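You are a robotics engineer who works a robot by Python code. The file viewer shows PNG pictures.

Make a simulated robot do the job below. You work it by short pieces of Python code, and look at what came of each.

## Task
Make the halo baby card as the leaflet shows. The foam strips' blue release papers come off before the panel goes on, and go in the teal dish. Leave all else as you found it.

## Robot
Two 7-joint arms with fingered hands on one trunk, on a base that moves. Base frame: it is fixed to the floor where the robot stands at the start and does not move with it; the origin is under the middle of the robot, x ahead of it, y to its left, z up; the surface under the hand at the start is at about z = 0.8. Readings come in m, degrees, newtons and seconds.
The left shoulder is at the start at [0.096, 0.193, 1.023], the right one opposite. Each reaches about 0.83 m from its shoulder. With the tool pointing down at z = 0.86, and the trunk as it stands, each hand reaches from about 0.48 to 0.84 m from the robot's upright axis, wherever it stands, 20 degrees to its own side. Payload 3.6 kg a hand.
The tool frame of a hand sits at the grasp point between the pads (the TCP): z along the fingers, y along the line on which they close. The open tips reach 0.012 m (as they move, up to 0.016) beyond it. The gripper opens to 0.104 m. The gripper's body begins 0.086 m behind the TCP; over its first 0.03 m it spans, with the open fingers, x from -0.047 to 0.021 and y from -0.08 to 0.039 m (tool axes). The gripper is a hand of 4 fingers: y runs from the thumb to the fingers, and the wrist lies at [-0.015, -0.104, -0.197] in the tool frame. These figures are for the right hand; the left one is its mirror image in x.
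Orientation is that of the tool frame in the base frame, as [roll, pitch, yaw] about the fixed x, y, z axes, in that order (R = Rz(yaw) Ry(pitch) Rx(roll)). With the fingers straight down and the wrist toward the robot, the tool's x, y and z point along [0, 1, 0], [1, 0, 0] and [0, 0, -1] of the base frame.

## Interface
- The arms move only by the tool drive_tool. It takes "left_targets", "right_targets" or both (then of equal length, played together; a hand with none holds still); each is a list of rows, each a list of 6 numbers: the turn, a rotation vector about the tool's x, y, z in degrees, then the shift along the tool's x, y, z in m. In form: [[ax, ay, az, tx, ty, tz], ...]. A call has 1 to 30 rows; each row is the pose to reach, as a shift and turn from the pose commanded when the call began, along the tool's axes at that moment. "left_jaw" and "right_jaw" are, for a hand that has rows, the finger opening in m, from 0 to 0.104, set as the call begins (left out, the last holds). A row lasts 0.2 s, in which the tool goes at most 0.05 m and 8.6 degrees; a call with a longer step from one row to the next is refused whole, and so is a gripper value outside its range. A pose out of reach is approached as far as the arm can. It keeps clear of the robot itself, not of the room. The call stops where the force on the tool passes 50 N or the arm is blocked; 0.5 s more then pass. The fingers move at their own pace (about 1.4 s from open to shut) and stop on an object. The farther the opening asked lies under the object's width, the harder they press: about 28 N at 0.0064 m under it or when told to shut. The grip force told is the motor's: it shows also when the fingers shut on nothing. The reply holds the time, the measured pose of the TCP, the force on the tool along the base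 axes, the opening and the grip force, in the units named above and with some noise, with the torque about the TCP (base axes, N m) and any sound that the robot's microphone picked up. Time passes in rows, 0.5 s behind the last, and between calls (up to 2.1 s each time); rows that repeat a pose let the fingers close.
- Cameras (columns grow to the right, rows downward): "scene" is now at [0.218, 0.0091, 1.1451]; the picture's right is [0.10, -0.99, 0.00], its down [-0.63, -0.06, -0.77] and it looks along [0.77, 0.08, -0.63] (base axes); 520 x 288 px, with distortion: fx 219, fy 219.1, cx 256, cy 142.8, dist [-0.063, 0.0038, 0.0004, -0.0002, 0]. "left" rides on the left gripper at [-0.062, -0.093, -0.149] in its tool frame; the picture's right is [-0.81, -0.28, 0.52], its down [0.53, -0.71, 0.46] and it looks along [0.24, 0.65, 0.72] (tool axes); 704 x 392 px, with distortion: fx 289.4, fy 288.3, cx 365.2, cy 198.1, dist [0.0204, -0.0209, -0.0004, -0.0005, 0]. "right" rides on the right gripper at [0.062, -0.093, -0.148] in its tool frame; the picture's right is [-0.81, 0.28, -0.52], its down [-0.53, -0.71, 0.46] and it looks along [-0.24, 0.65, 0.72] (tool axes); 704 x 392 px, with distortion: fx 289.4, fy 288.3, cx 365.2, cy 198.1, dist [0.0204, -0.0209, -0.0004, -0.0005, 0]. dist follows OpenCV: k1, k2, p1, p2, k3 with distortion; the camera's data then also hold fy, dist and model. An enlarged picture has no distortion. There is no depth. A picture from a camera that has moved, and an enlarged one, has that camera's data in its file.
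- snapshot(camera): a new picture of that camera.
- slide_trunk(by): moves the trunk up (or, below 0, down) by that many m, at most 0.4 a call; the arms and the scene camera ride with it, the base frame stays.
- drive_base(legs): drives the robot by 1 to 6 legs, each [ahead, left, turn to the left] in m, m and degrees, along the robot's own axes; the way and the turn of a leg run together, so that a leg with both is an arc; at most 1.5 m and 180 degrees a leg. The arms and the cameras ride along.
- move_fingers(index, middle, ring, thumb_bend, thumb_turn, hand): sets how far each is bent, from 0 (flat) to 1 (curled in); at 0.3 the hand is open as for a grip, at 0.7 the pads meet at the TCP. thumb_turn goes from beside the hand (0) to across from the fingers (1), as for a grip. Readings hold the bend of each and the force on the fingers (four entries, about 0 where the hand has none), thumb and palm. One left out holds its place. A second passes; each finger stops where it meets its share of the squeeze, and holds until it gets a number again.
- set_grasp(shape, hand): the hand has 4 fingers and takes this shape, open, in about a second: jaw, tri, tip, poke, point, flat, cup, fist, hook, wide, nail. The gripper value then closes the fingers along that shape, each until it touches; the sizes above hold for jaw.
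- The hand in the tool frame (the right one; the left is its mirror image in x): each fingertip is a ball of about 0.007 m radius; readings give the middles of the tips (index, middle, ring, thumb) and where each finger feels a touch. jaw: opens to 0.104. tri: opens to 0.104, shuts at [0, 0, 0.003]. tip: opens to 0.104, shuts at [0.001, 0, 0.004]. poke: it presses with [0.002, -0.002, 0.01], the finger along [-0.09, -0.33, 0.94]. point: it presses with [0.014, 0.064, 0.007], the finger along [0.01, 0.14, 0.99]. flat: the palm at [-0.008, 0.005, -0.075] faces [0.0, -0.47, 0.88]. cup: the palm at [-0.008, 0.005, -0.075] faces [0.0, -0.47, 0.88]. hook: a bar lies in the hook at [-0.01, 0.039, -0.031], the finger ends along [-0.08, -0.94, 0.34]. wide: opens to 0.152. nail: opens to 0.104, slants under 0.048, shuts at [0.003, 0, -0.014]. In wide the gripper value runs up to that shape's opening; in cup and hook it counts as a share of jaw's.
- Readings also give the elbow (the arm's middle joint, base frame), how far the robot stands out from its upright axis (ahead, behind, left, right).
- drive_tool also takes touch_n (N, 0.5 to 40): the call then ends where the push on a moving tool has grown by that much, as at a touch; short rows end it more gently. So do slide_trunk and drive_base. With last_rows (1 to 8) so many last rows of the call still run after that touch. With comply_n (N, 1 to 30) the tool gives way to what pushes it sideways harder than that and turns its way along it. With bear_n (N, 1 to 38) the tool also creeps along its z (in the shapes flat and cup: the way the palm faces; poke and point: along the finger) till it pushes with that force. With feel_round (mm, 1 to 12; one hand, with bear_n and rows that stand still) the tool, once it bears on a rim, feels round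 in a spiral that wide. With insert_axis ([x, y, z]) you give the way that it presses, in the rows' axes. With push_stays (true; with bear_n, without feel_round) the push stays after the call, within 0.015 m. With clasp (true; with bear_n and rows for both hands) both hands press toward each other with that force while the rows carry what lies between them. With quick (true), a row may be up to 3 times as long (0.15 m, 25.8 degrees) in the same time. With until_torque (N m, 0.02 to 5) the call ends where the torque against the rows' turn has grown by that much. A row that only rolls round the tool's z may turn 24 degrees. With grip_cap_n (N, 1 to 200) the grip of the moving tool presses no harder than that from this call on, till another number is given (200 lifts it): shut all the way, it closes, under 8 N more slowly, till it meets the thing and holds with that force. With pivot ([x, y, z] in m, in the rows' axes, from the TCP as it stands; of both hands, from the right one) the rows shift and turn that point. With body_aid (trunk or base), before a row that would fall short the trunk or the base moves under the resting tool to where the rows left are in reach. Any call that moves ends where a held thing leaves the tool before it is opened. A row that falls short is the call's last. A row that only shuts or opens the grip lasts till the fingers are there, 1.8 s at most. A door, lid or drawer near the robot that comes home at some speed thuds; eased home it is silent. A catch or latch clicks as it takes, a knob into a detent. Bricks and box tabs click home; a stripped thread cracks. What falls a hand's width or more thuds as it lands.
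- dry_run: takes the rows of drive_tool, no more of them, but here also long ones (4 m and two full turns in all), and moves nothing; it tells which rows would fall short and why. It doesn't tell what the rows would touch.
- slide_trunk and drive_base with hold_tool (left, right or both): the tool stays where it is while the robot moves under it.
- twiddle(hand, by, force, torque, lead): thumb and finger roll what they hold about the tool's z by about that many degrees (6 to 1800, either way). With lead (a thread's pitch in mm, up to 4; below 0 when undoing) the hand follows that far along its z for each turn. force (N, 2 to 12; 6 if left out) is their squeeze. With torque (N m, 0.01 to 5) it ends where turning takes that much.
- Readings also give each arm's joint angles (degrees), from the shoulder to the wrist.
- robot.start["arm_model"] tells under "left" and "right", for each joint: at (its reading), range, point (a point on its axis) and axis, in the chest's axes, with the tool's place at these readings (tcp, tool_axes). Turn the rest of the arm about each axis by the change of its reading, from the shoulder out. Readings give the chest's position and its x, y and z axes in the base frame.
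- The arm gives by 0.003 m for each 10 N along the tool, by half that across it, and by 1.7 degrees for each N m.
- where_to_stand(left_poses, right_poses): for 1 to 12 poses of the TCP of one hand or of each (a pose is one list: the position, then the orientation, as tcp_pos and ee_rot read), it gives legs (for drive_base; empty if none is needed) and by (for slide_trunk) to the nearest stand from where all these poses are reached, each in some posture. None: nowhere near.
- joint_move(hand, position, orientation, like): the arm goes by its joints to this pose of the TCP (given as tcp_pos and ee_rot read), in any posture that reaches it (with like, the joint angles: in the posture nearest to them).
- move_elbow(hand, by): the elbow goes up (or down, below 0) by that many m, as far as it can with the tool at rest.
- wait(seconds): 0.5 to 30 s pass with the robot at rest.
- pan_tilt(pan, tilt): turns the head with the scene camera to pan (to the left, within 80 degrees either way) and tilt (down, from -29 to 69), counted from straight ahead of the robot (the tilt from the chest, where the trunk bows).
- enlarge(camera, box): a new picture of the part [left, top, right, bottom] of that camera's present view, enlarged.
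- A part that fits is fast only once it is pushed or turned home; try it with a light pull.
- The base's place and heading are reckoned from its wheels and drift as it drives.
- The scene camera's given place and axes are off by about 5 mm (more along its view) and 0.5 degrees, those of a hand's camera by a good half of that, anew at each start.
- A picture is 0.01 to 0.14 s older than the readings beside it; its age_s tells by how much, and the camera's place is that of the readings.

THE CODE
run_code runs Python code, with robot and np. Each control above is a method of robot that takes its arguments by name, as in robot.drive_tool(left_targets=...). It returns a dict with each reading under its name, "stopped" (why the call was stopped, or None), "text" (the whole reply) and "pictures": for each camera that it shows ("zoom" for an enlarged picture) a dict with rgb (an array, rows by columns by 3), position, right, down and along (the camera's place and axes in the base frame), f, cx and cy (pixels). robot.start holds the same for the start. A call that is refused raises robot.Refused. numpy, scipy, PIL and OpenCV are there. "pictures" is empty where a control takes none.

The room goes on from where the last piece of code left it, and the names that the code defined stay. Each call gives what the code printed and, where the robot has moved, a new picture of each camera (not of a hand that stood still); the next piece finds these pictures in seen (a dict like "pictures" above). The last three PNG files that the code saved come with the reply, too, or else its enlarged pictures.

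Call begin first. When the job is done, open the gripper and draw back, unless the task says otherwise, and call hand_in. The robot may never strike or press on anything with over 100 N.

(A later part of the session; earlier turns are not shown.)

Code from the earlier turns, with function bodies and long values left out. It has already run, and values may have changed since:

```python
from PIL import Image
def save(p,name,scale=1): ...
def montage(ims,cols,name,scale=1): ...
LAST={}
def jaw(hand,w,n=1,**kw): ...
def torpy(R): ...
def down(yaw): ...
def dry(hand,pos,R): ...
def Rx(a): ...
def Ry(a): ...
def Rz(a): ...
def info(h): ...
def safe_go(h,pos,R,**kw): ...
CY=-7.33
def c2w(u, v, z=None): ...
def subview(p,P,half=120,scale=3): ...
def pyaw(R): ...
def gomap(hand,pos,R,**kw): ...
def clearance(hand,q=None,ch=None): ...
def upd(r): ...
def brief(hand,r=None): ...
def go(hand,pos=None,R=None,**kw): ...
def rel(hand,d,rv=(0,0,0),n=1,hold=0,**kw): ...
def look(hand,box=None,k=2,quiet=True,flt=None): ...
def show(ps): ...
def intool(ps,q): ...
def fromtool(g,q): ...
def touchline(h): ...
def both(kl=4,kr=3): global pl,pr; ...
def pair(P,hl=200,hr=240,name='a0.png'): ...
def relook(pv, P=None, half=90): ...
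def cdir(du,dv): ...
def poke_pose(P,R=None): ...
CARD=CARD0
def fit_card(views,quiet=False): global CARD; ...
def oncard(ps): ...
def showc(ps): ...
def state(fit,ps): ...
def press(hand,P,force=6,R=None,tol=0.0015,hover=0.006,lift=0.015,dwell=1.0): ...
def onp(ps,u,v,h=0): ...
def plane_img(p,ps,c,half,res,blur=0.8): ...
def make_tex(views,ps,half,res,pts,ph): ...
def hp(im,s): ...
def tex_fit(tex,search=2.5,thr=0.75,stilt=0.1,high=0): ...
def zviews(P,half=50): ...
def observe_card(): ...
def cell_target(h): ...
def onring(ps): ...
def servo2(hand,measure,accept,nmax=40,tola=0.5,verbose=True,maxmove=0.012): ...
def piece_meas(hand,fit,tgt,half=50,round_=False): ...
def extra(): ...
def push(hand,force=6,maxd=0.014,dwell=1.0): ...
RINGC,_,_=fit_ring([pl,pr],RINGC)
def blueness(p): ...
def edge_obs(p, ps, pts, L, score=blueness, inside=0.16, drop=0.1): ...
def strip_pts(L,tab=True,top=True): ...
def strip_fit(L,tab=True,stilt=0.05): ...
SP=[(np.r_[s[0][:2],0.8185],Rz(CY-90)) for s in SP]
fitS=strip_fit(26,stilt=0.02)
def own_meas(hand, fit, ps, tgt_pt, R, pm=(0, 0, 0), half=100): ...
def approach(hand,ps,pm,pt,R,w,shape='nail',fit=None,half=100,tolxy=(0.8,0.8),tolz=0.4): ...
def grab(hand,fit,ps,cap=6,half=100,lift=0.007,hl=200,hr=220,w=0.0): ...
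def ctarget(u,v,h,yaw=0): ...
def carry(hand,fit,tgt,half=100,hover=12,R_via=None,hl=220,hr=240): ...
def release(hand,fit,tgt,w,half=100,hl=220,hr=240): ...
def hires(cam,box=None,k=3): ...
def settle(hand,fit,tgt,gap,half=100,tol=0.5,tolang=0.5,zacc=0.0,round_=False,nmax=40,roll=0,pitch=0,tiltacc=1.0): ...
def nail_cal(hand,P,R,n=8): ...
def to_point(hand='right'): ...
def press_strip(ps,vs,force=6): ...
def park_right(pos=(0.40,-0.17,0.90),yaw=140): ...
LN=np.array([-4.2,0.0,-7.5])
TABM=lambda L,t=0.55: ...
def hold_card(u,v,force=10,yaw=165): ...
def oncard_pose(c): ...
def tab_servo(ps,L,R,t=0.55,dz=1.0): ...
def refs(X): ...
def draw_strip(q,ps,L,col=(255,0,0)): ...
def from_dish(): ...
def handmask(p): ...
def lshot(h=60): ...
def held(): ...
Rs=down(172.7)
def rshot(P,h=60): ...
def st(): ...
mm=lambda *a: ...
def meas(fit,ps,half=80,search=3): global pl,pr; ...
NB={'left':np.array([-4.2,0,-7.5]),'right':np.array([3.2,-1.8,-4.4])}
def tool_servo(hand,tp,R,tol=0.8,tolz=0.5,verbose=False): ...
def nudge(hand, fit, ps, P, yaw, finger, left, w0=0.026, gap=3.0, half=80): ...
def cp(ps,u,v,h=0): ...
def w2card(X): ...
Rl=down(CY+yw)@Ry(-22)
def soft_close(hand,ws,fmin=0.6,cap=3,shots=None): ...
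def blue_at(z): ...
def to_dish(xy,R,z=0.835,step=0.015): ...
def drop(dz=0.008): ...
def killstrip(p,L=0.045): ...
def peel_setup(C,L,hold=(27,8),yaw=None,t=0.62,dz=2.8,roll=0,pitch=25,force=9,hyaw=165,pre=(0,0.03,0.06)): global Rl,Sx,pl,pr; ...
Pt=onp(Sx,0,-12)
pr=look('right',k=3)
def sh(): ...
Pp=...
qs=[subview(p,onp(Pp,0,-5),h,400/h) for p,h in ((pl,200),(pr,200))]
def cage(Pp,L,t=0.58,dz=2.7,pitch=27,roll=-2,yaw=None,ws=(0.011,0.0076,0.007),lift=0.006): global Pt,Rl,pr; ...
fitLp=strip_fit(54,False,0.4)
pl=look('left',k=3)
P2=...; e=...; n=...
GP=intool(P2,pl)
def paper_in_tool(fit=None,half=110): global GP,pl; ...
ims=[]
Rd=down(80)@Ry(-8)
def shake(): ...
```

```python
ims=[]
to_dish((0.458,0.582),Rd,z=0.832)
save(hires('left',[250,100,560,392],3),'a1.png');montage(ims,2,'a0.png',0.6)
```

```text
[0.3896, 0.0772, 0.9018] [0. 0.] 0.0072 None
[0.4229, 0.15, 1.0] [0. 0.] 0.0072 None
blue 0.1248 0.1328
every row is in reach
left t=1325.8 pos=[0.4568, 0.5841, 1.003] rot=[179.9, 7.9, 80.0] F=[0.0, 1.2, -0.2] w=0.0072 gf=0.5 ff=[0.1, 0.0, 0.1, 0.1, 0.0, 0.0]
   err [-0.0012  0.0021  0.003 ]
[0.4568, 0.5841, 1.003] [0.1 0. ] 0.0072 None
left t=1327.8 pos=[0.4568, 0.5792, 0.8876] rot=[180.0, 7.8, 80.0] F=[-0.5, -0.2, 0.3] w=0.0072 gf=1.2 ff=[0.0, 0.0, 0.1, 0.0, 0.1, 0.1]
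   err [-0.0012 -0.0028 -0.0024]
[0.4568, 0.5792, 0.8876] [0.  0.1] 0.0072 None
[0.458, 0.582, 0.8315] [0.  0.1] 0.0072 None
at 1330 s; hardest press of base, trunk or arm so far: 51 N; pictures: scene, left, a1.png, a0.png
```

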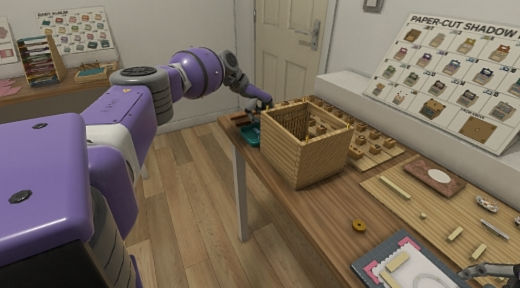

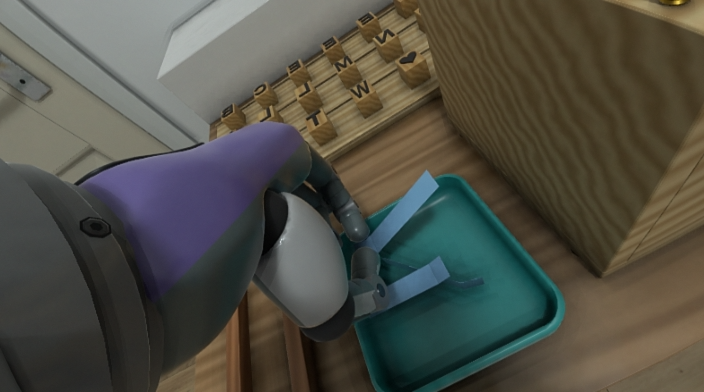

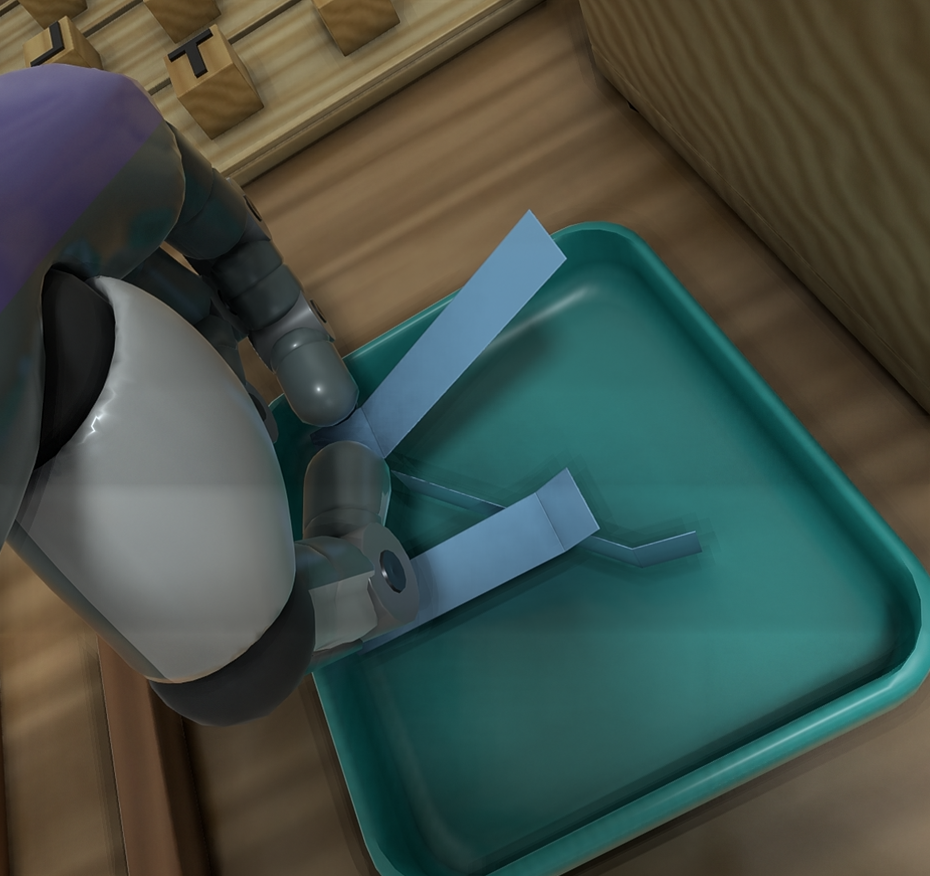

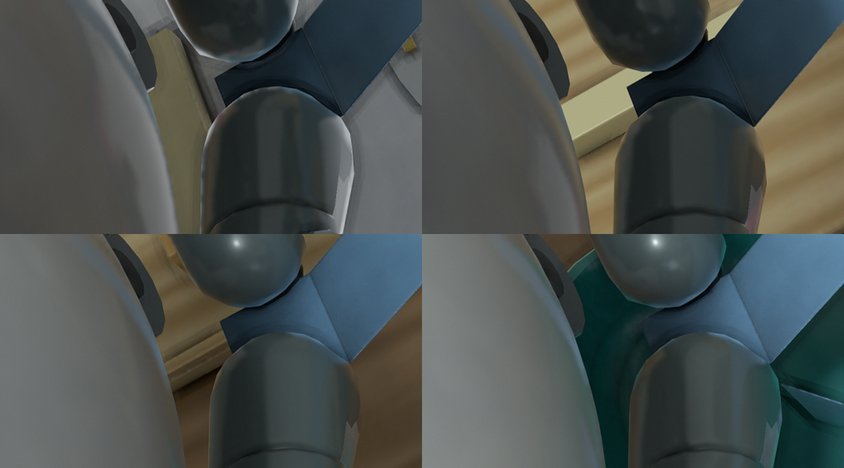

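```python
drop(0.011)
```

```text
left t=1331.9 pos=[0.4586, 0.5837, 0.8219] rot=[180.0, 7.8, 80.0] F=[0.4, -0.2, -0.5] w=0.0072 gf=0.4 ff=[0.0, 0.1, 0.1, 0.0, 0.0, 0.0]
left t=1333.7 pos=[0.4586, 0.5838, 0.822] rot=[180.0, 7.8, 80.0] F=[-0.05, 0.09, 0.19] w=0.0226 gf=0.0 ff=[0.0, 0.0, 0.0, 0.0, 0.1, 0.1]
at 1336 s; hardest press of base, trunk or arm so far: 51 N; pictures: scene, left, a0.png
```

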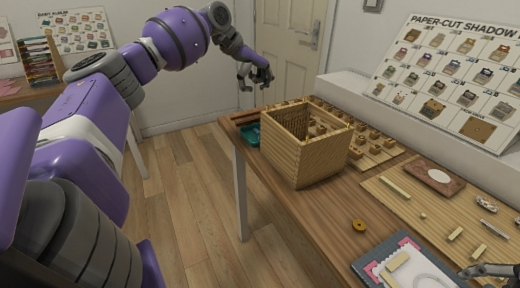

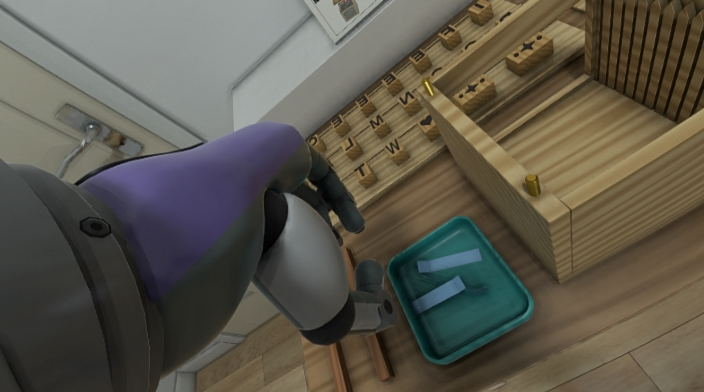

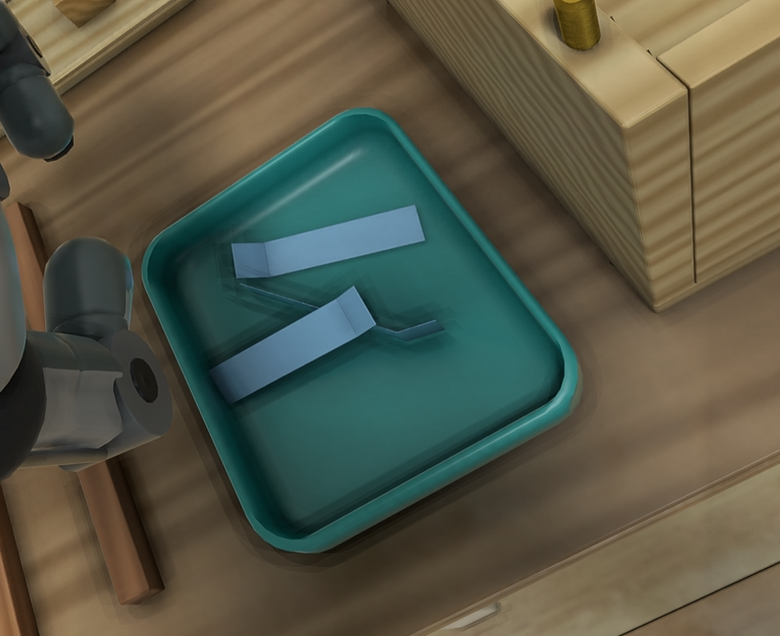

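```python
from_dish();observe_card()
both(3,3);fit_card([pl,pr])
print(RINGC)
im=plane_img(pl,(onp(CARD,0,0,0.8),CARD[1]),(0,0),(80,62),0.125,blur=0);Image.fromarray(im).save('a0.png')
```

```text
left t=1341.5 pos=[0.4069, 0.1001, 1.0276] rot=[-180.0, 0.0, 50.0] F=[-0.4, 1.2, 0.4] w=0.0226 gf=0.0 ff=[0.0, 0.1, 0.1, 0.0, 0.0, 0.0]
   err [-0.0031  0.0001 -0.0024]
left t=1343.9 pos=[0.3988, 0.1836, 0.8953] rot=[-179.9, -0.1, 34.7] F=[-0.1, 0.5, 0.1] w=0.0226 gf=0.0 ff=[0.0, 0.0, 0.0, 0.1, 0.1, 0.1]
   err [-0.0012  0.0036  0.0003]
left clearance 0.042
card pos [0.3804 0.0224 0.8112] card [-0.39  0.41] z-card -0.02 yaw-card 0.03 tilt [-0.   0.1] 51 0.18
(array([0.3861, 0.0103, 0.8119]), array([[-0.111 ,  0.9938,  0.0022],
       [-0.9938, -0.111 ,  0.0014],
       [ 0.0016, -0.002 ,  1.    ]]))
at 1344 s; hardest press of base, trunk or arm so far: 51 N; pictures: scene, left, a0.png
```

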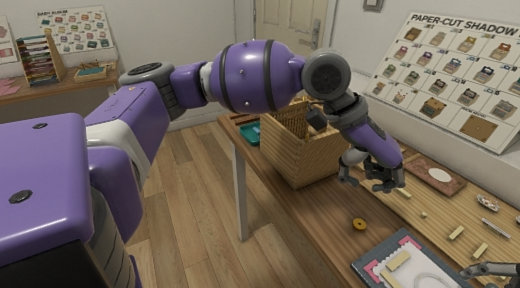

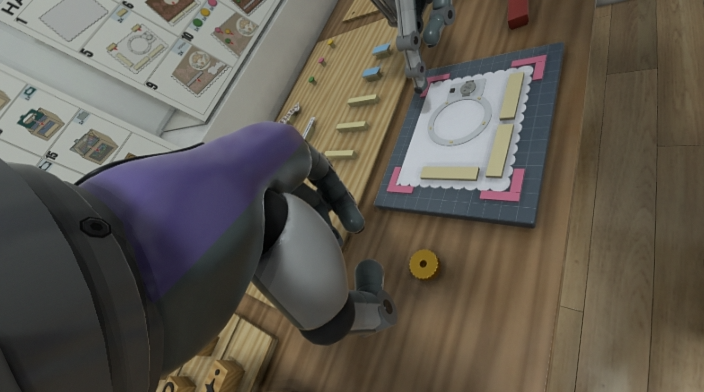

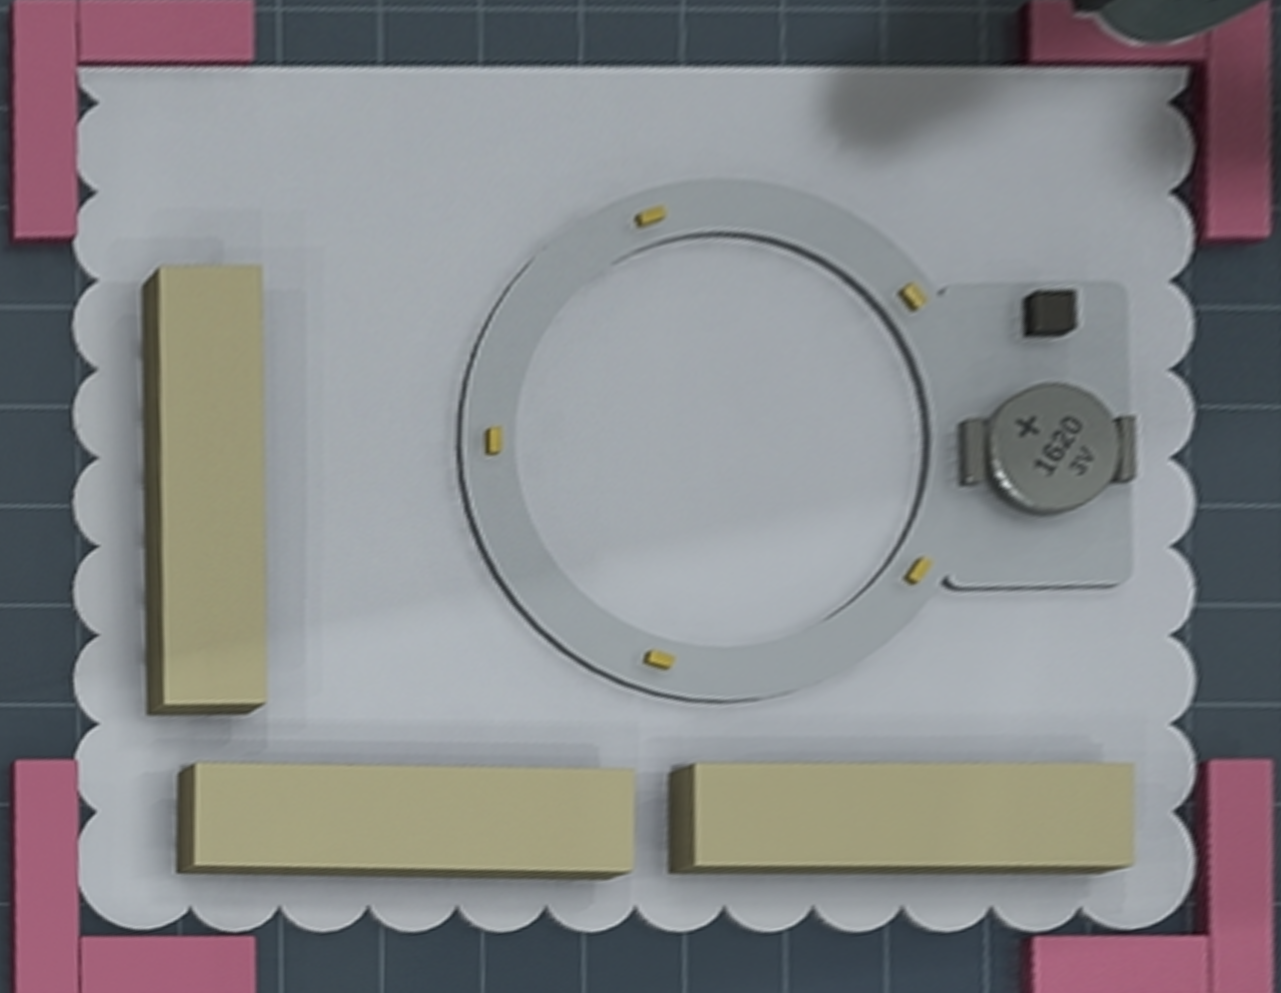

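```python
safe_go('right',[0.39,-0.04,0.87],down(160))
for a in (216,144,72,288):
    press('right',onp(CARD,10.5+29*np.cos(np.radians(a)),7.1+29*np.sin(np.radians(a)),0.8),15,tol=0.001,lift=0.02,dwell=1.5)
for v in (0,17,-17): press('right',onp(CARD,-55.2,0.4+v,4.0),16,tol=0.0015,lift=0.02,dwell=2.0)
park_right((0.385,-0.075,0.865),150)
both(3,3);fit_card([pl,pr])
im=plane_img(pl,(onp(CARD,0,0,0.8),CARD[1]),(0,0),(80,62),0.125,blur=0);Image.fromarray(im).save('a0.png')
```

```text
servo ok after 1 [-0.28  0.89  0.2 ] [-0.11 -0.04 -0.15]
  pressed [0.37, -0.97, 12.14] [13.4  0. ] ['[[0.015, 0.0638, 0.0038], -, -, -]'] []
servo ok after 1 [ 0.01 -0.2   1.12] [-0.18 -0.16 -0.04]
  pressed [-0.76, -1.43, 11.65] [11.7  0. ] ['[[0.0144, 0.063, 0.0035], -, -, -]'] []
servo ok after 1 [ 0.13  0.26 -0.6 ] [ 0.22  0.3  -0.03]
  pressed [-1.05, -1.92, 11.38] [11.1  0. ] ['[[0.016, 0.0668, 0.0039], -, -, -]'] []
right t=1371.9 pos=[0.3536, -0.0572, 0.8386] rot=[-179.8, 0.2, 160.1] F=[0.2, -0.7, -0.5] w=0.0 gf=0.0 ff=[0.0, 0.1, 0.0, 0.0, 0.1, 0.1]
   err [ 0.0042  0.0014 -0.0005]
servo ok after 1 [-0.41  0.25  0.89] [0.16 0.28 0.07]
  pressed [-1.7, -2.56, 12.19] [11.4  0.1] ['[[0.013, 0.0674, 0.0051], -, -, -]'] []
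right t=1381.6 pos=[0.3766, 0.0125, 0.8429] rot=[-179.7, 0.1, 159.6] F=[1.2, -0.1, -0.2] w=0.0961 gf=0.0 ff=[0.0, 0.0, 0.1, 0.0, 0.0, 0.1]
   err [-0.003  -0.0003  0.0005]
servo ok after 0 [-0.72  0.67  0.98] [ 0.23 -0.38  0.  ]
  pressed [0.01, -2.24, 11.89] [11.6  0.1] ['[[0.0141, 0.0633, 0.003], -, -, -]'] []
servo ok after 0 [-0.64 -0.27 -0.21] [-0.05  0.07  0.05]
  pressed [-3.3, -1.01, 11.56] [11.6  0.1] ['[[0.0175, 0.0645, 0.0044], -, -, -]'] []
servo ok after 0 [-0.05  0.62  0.86] [ 0.14 -0.18  0.13]
  pressed [0.32, -1.29, 11.8] [12.1  0.1] ['[[0.0139, 0.0619, 0.0052], -, -, -]'] []
card pos [0.3802 0.0216 0.8112] card [0.41 0.23] z-card -0.03 yaw-card 0.06 tilt [0.  0.1] 51 0.16
at 1414 s; hardest press of base, trunk or arm so far: 51 N; pictures: scene, right, a0.png
```

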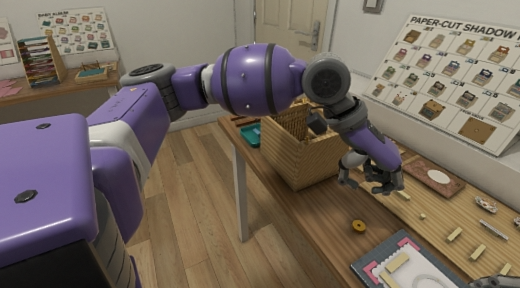

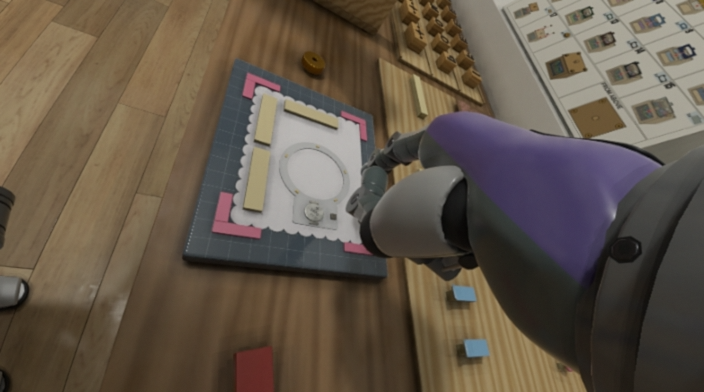

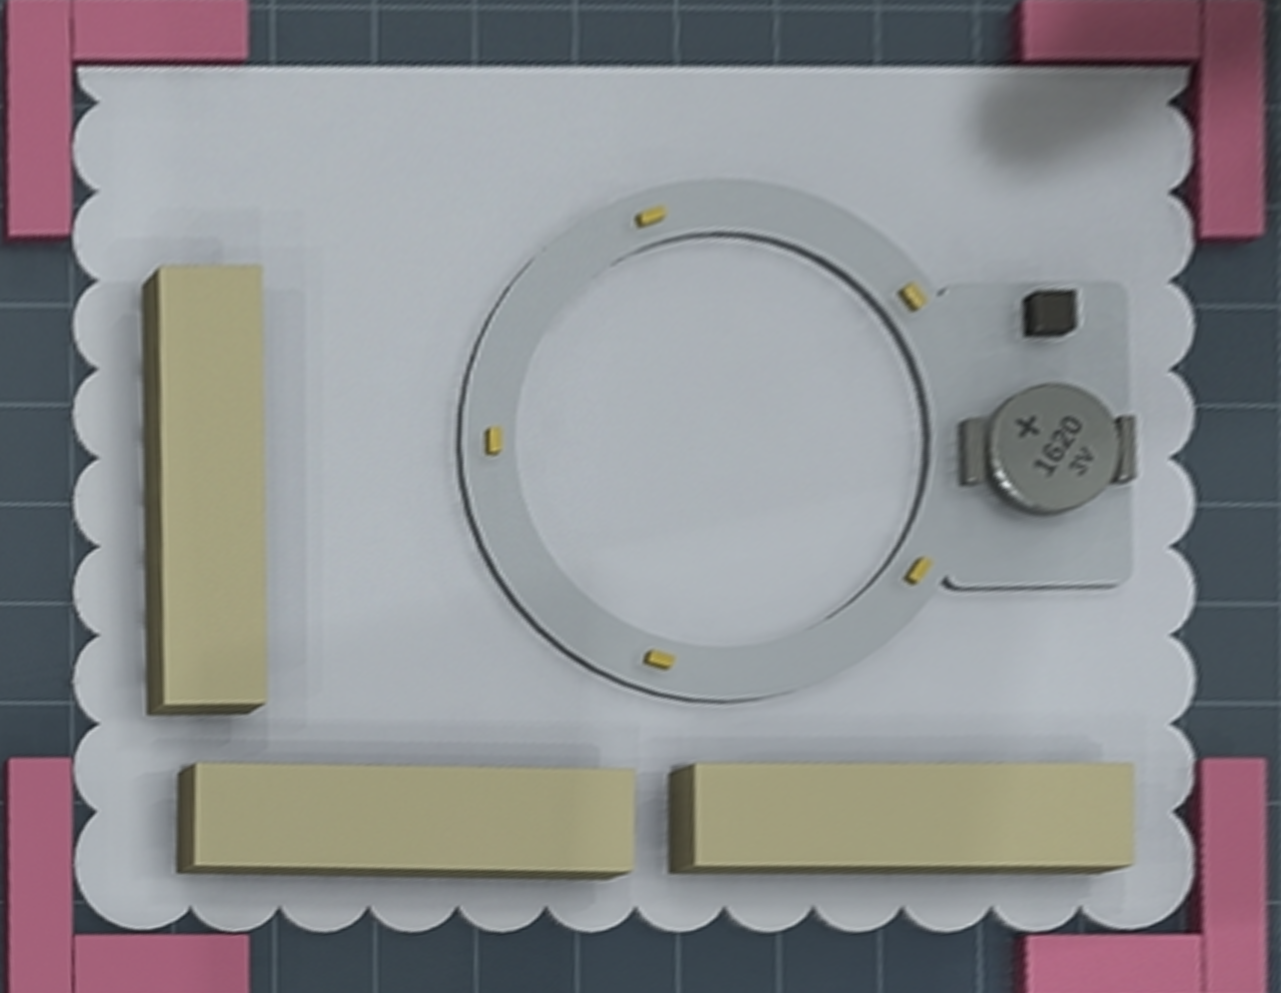

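```python
safe_go('left',[0.45,0.13,0.94],down(45));safe_go('left',[0.50,0.07,0.905],down(48));print(clearance('left'))
upd(robot.set_grasp(shape='nail',hand='right'));jaw('right',0.021,5,grip_cap_n=5)
PT=(3.5,-1.8,-8.0);ps=SP[3]
ok=approach('right',ps,(0,4,0),PT,Rs,0.021,fit=fitS,half=80);print(ok)
both(3,3);pair(ps[0],160,180);brief('right');touchline('right')
p2,n,e=fitS(zviews(ps[0],70),ps);print(show(p2),n,e,(intool(p2,pr)[0]*1000).round(2))
```

```text
left t=1415.5 pos=[0.4509, 0.1295, 0.9365] rot=[-179.8, -0.2, 45.3] F=[0.3, -0.4, -0.2] w=0.0226 gf=0.1 ff=[0.0, 0.0, 0.1, 0.0, 0.0, 0.1]
   err [ 0.0009 -0.0005 -0.0035]
0.06372072253612196
right [118.3, 34.0, -86.5, 67.6, 115.0, -64.8, -56.5] elbow [0.273, -0.342, 1.0364] chest [-0.0159, -0.0014, 1.0746]
   0 [-0.45  0.42  2.42] [-0.06 -0.46 -0.11] [0.1 0. ] -0.2
   1 [-1.29 -0.54  1.15] [ 0.25 -0.06 -0.09] [0. 0.] -0.7
   2 [-0.06 -0.93  1.09] [ 0.22 -0.06 -0.13] [0. 0.] -0.2
   3 [-0.73  0.34 -1.11] [ 0.25 -0.01 -0.07] [0.  0.5] 0.9
   4 [-0.7   0.34 -0.98] [ 0.23 -0.04 -0.09] [0.  0.4] 0.0
   5 [0.27 0.1  0.04] [ 0.23 -0.01 -0.13] [0.1 0. ] -0.2
servo ok after 5 [0.27 0.1  0.04] [ 0.23 -0.01 -0.13]
True
right t=1428.3 pos=[0.5298, -0.1014, 0.8109] rot=[179.8, 0.1, 172.6] F=[0.5, 0.0, -0.2] w=0.0208 gf=0.0 ff=[0.1, 0.0, 0.0, 0.0, 0.0, 0.0]
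['right_fingertips: [[0.0031, 0.0165, -0.0129], [-0.0089, -0.0043, -0.0465], [-0.0247, -0.0072, -0.0551], [0.0023, -0.0195, -0.0143]]']
pos [ 0.5214 -0.102   0.8183] card [104.97 156.04] z-card 7.10 yaw-card 0.29 tilt [-0.3 -1. ] 85 0.45056798505623774 [ 7.48 -1.35 -7.69]
at 1428 s; hardest press of base, trunk or arm so far: 51 N; pictures: scene, right, left, a0.png
```

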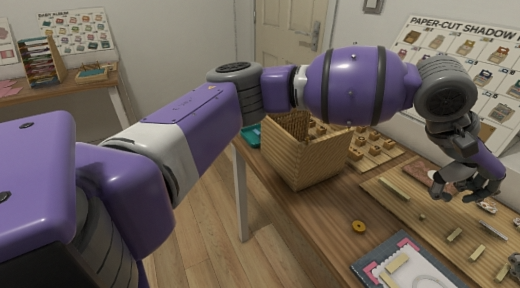

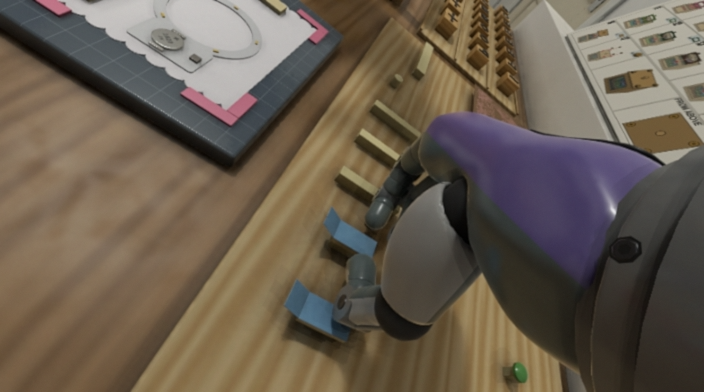

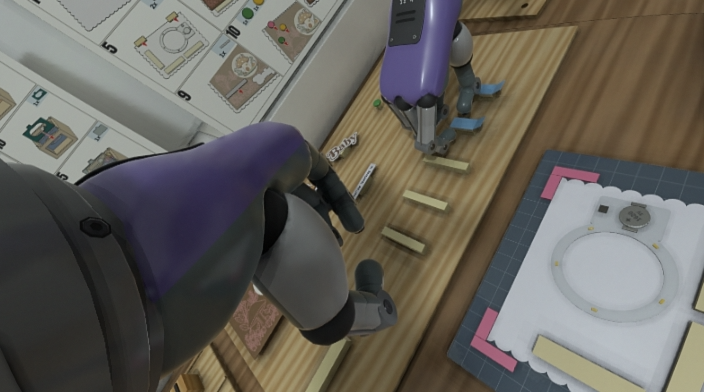

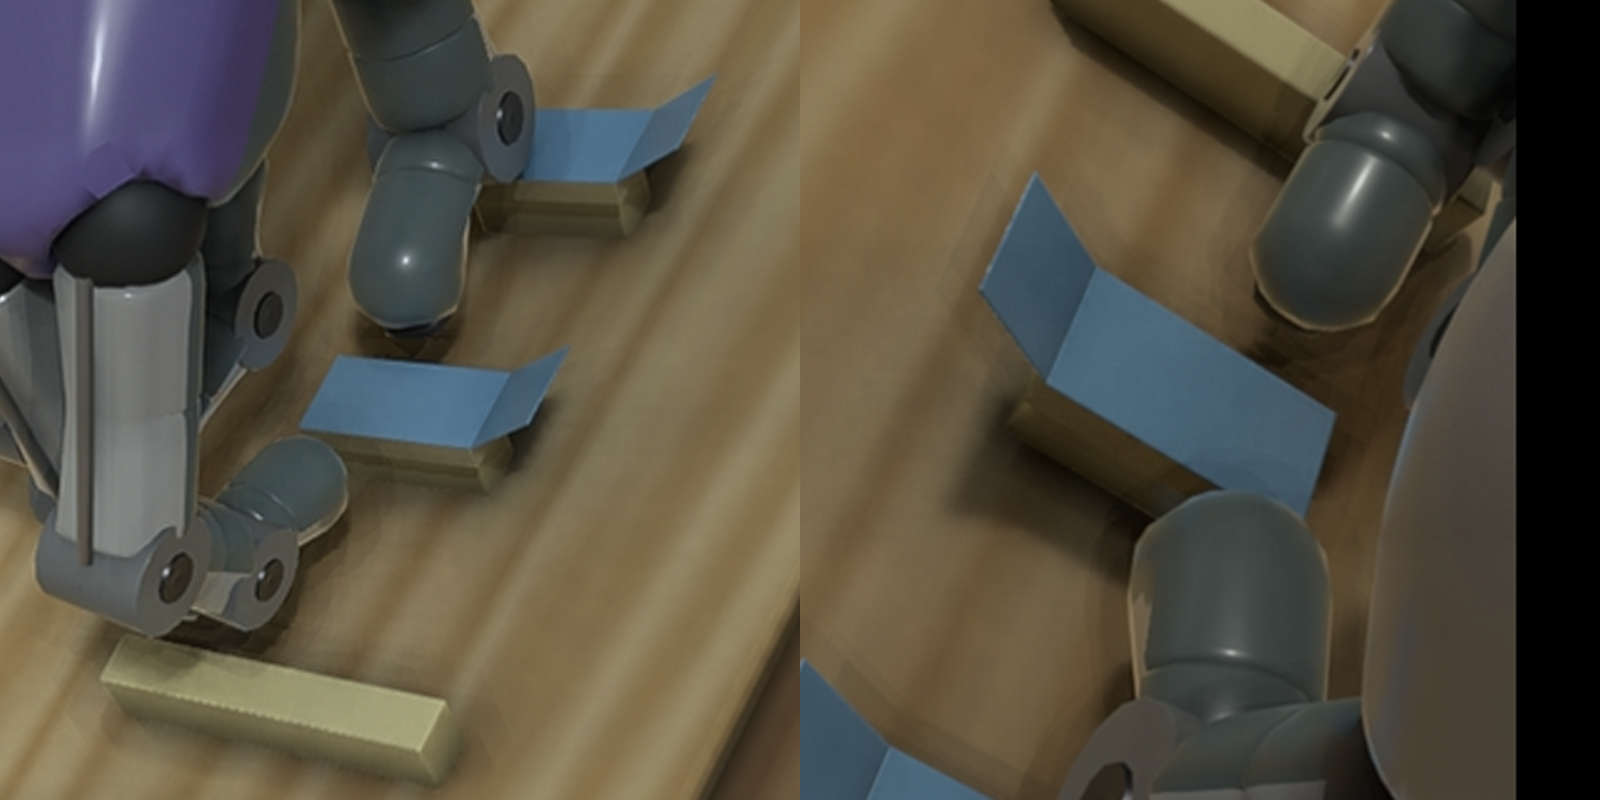

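```python
killstrip(SP[3],0.03)
ps,G=grab('right',fitS,SP[3],cap=5,half=70,hl=160,hr=180)
T=(-46,40.7,4.0,-90)
if ps[0][2]>0.821:
    rel('right',[0,0,0.035],n=5)
    observe_card()
    carry('right',fitS,T,half=70,hl=180,hr=200);brief('right')
```

```text
dropped 5 map points
right t=1431.7 pos=[0.5297, -0.1012, 0.8104] rot=[179.8, 0.1, 172.6] F=[0.66, 1.15, 0.81] w=0.0065 gf=4.9 ff=[6.4, 0.1, 0.0, 0.0, 4.6, 0.0]
['right_fingertips: [[0.0035, 0.0097, -0.0132], [-0.0092, -0.0031, -0.0566], [-0.0257, -0.0059, -0.0635], [0.0037, -0.0136, -0.015]]', 'right_touch: [[-0.0003, 0.005, -0.0087], -, -, [-0.0012, -0.0076, -0.0078]]']
pos [ 0.5213 -0.1021  0.8182] card [105.07 156.04] z-card 6.98 yaw-card -0.60 tilt [ 0.2 -2. ] 58 0.57 in tool [ 7.4 -2.  -7.2]
right t=1432.6 pos=[0.5302, -0.1006, 0.8156] rot=[179.8, -0.1, 172.7] F=[-0.11, -0.07, 0.37] w=0.0064 gf=5.0 ff=[4.6, 0.0, 0.0, 0.0, 4.4, 0.1]
['right_fingertips: [[0.0044, 0.0093, -0.0131], [-0.0092, -0.0031, -0.0566], [-0.0257, -0.0059, -0.0635], [0.0037, -0.0136, -0.015]]', 'right_touch: [[-0.0001, 0.0051, -0.0073], -, -, [-0.0008, -0.0076, -0.0079]]']
pos [ 0.5213 -0.1027  0.8224] card [105.69 156.05] z-card 11.18 yaw-card 0.82 tilt [0.7 4.2] 62 0.44 in tool [ 7.7 -2.2 -6. ]
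left clearance 0.044
right t=1437.6 pos=[0.513, -0.0782, 0.8512] rot=[179.3, -0.9, 158.8] F=[-0.4, -0.2, 0.1] w=0.0 gf=5.0 ff=[0.0, 0.0, 0.0, 0.0, 0.0, 0.0] STOPPED: stopped in row 4 (right hand): the held thing left the tool; the commanded pose is now the measured one
Traceback (most recent call last):
  File "code162", line 7, in <module>
    carry('right',fitS,T,half=70,hl=180,hr=200);brief('right')
    ~~~~~^^^^^^^^^^^^^^^^^^^^^^^^^^^^^^^^^^^^^^
  File "code79", line 10, in carry
    if LAST['stopped']: raise RuntimeError('stopped')
                        ^^^^^^^^^^^^^^^^^^^^^^^^^^^^^
RuntimeError: stopped
at 1438 s; hardest press of base, trunk or arm so far: 51 N; pictures: scene, right, left, a0.png
```

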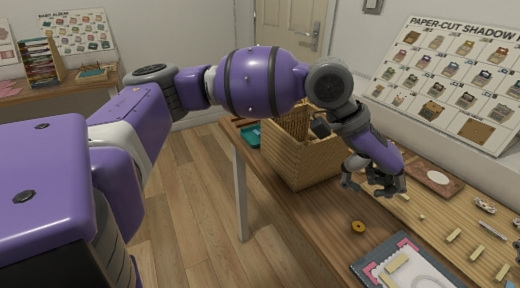

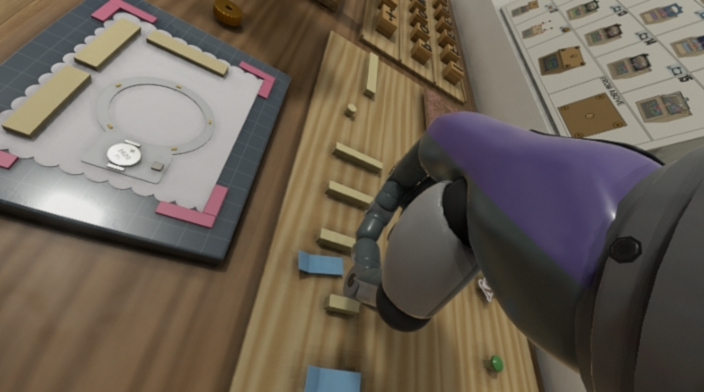

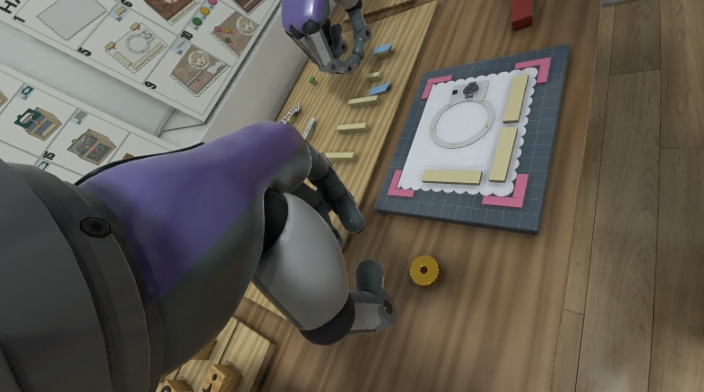

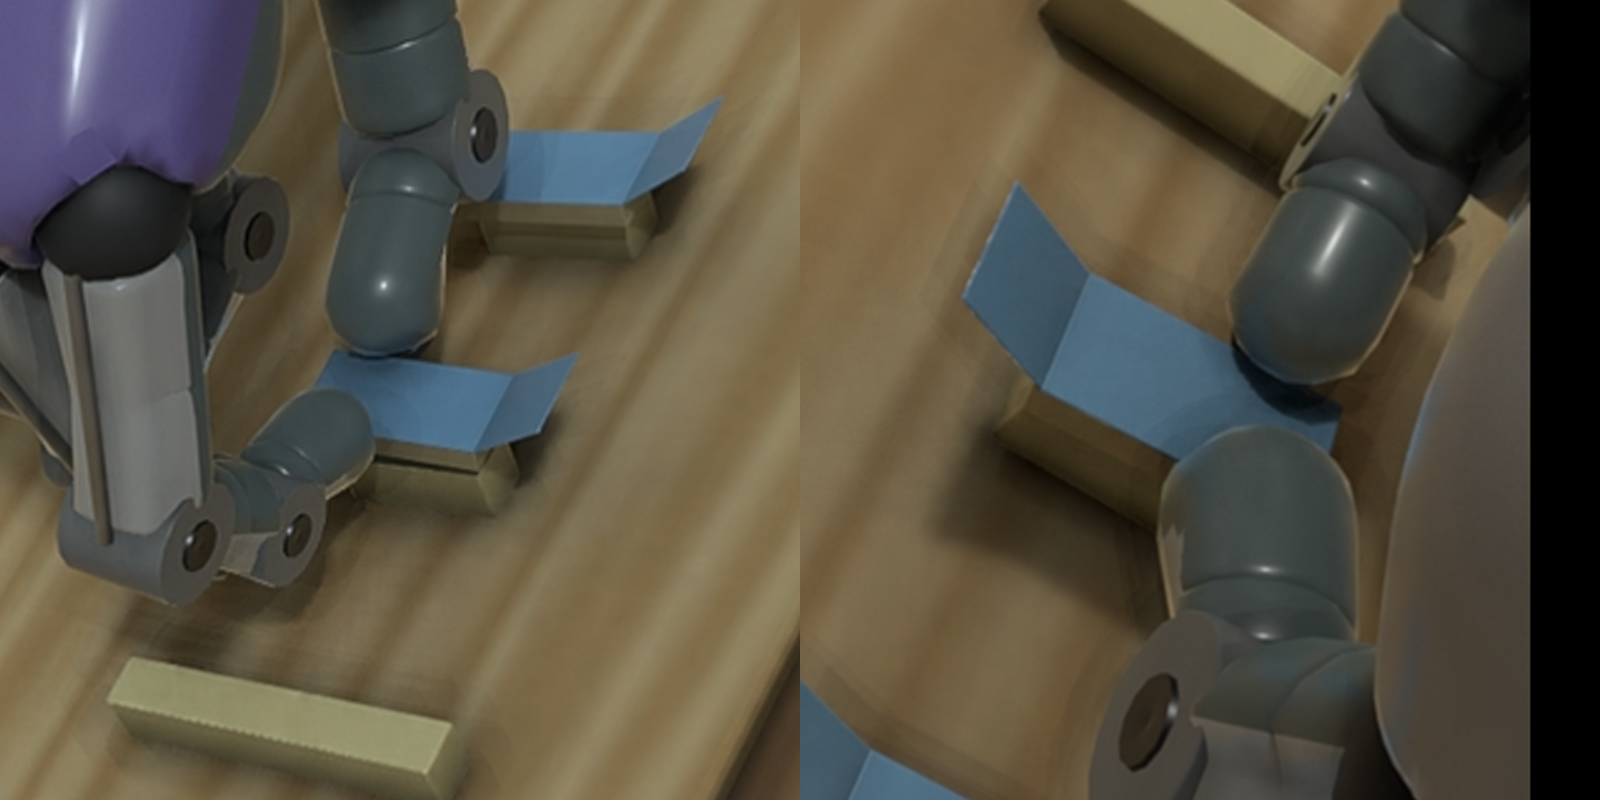

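```python
jaw('right',0.016,4)
safe_go('left',[0.45,0.12,0.94],down(45));safe_go('left',[0.485,0.06,0.90],down(48))
safe_go('right',[0.535,-0.105,0.86],down(172.7))
both(3,3)
P=np.array([0.51,-0.075,0.808])
qs=pair(P,200,240)
im=plane_img(pr,(P,Rz(CY-90)),(0,0),(50,50),0.125,blur=0);Image.fromarray(im).save('a1.png')
```

```text
at 1442 s; hardest press of base, trunk or arm so far: 51 N; pictures: scene, right, left, a0.png, a1.png
```

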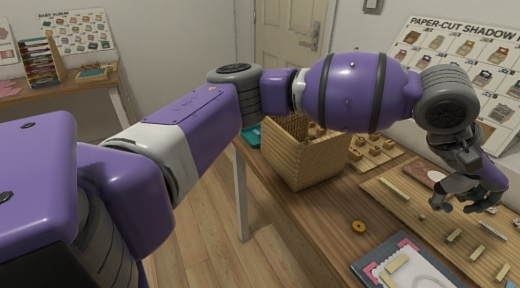

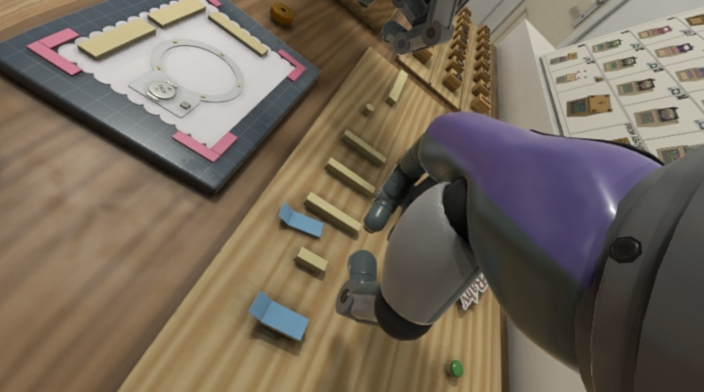

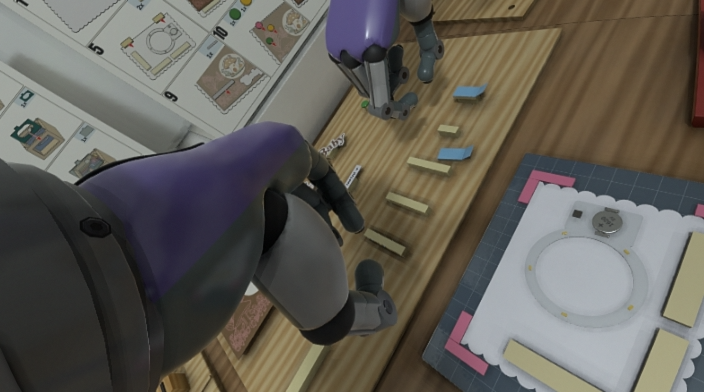

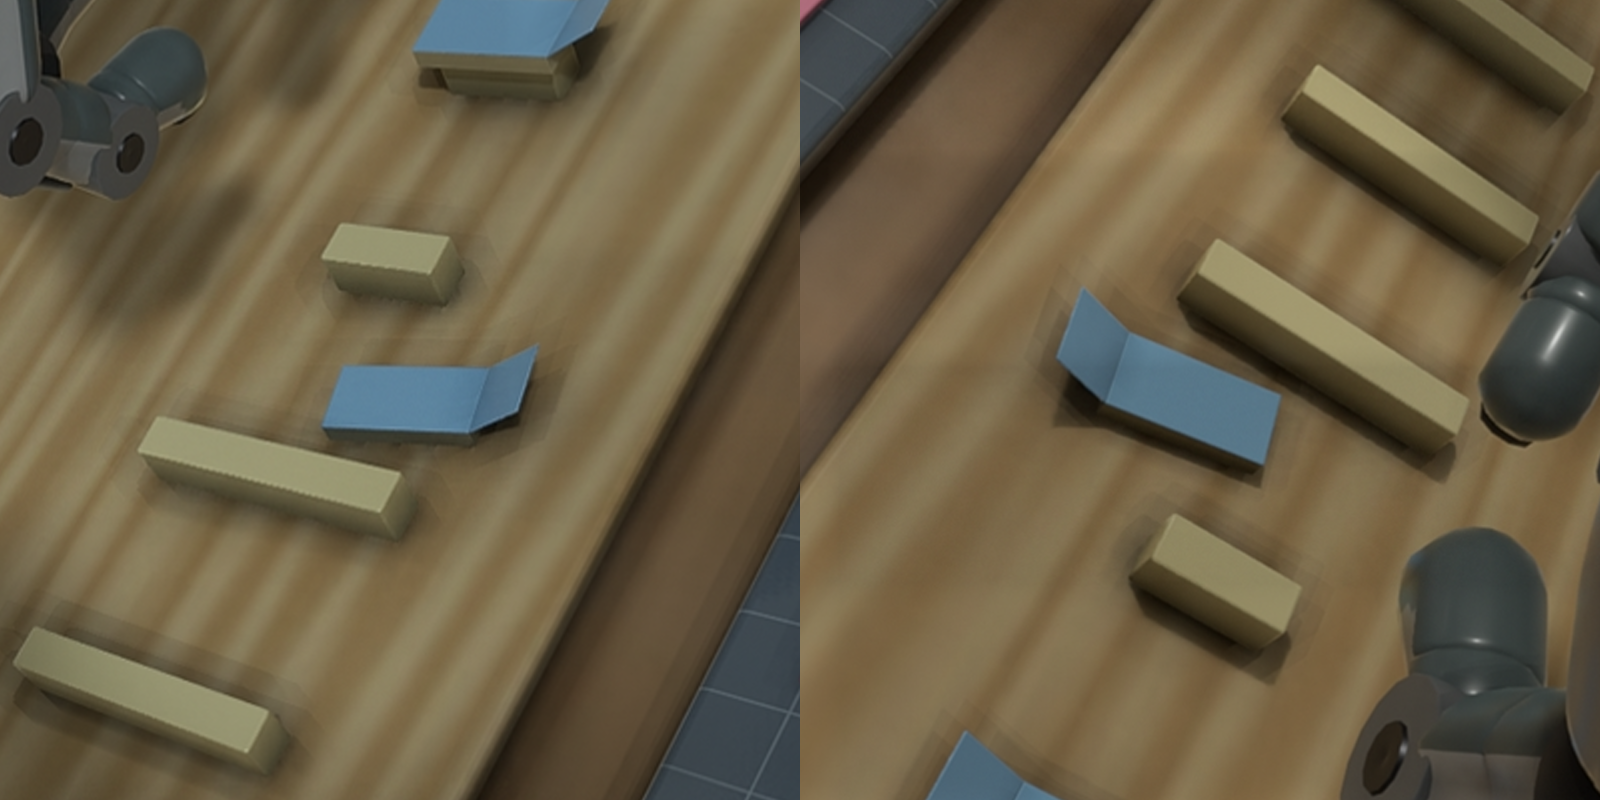

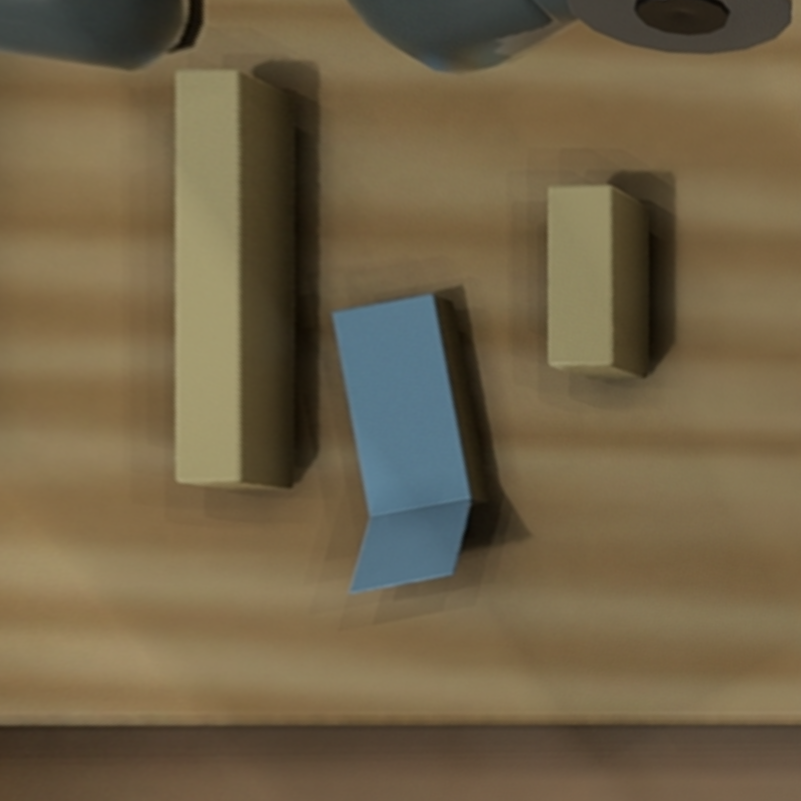

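```python
ps=(P+[-0.0008,0,0.0002],Rz(CY-90+10))
for s_ in (3,1.5): ps,n,e=fitS(zviews(ps[0],60),ps,s_)
print(show(ps),n,e);S4=ps
yw=pyaw(ps[1]);print(yw)
Rr=down(yw+3)@Ry(-22)
tp=onp(ps,*TABM(26,0.6))-Rr@((NB['right']+[0,0,-2.7])/1000)
print(tp,torpy(Rr),'camera side z',(Rr@[0.062,-0.093,-0.148]).round(3))
safe_go('left',[0.43,0.14,0.94],down(40));observe_card()
print(dry('right',tp+[0,0,0.06],down(90)).split('\n')[0])
go('right',tp+[0,0,0.06],down(90));info('right')
print(dry('right',tp+[0,0,0.04],Rr));print(dry('right',tp,Rr))
```

```text
pos [ 0.5097 -0.0752  0.8081] card [ 79.92 141.03] z-card -3.06 yaw-card 10.53 tilt [-0.1 -1. ] 88 0.4935755252300863
3.2005677687709286
[ 0.4851 -0.0787  0.8069] [180.      22.       6.2006] camera side z [0.102 0.105 0.114]
left clearance 0.043
every row is in reach
right [133.3, 37.0, -99.8, 109.8, 58.3, -74.1, 79.9] elbow [0.2657, -0.3569, 1.0957] chest [-0.0151, 0.0007, 1.0732]
every row is in reach
right fingertips at the last pose, as now bent (base frame): [[0.495, -0.092, 0.859], [0.495, -0.073, 0.893], [0.482, -0.071, 0.907], [0.491, -0.061, 0.86]]
every row is in reach
right fingertips at the last pose, as now bent (base frame): [[0.495, -0.092, 0.819], [0.495, -0.073, 0.853], [0.482, -0.071, 0.867], [0.491, -0.062, 0.82]]
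at 1449 s; hardest press of base, trunk or arm so far: 51 N; pictures: scene, right, left, 6291_zoom.png, 6292_zoom.png, 6293_zoom.png
```

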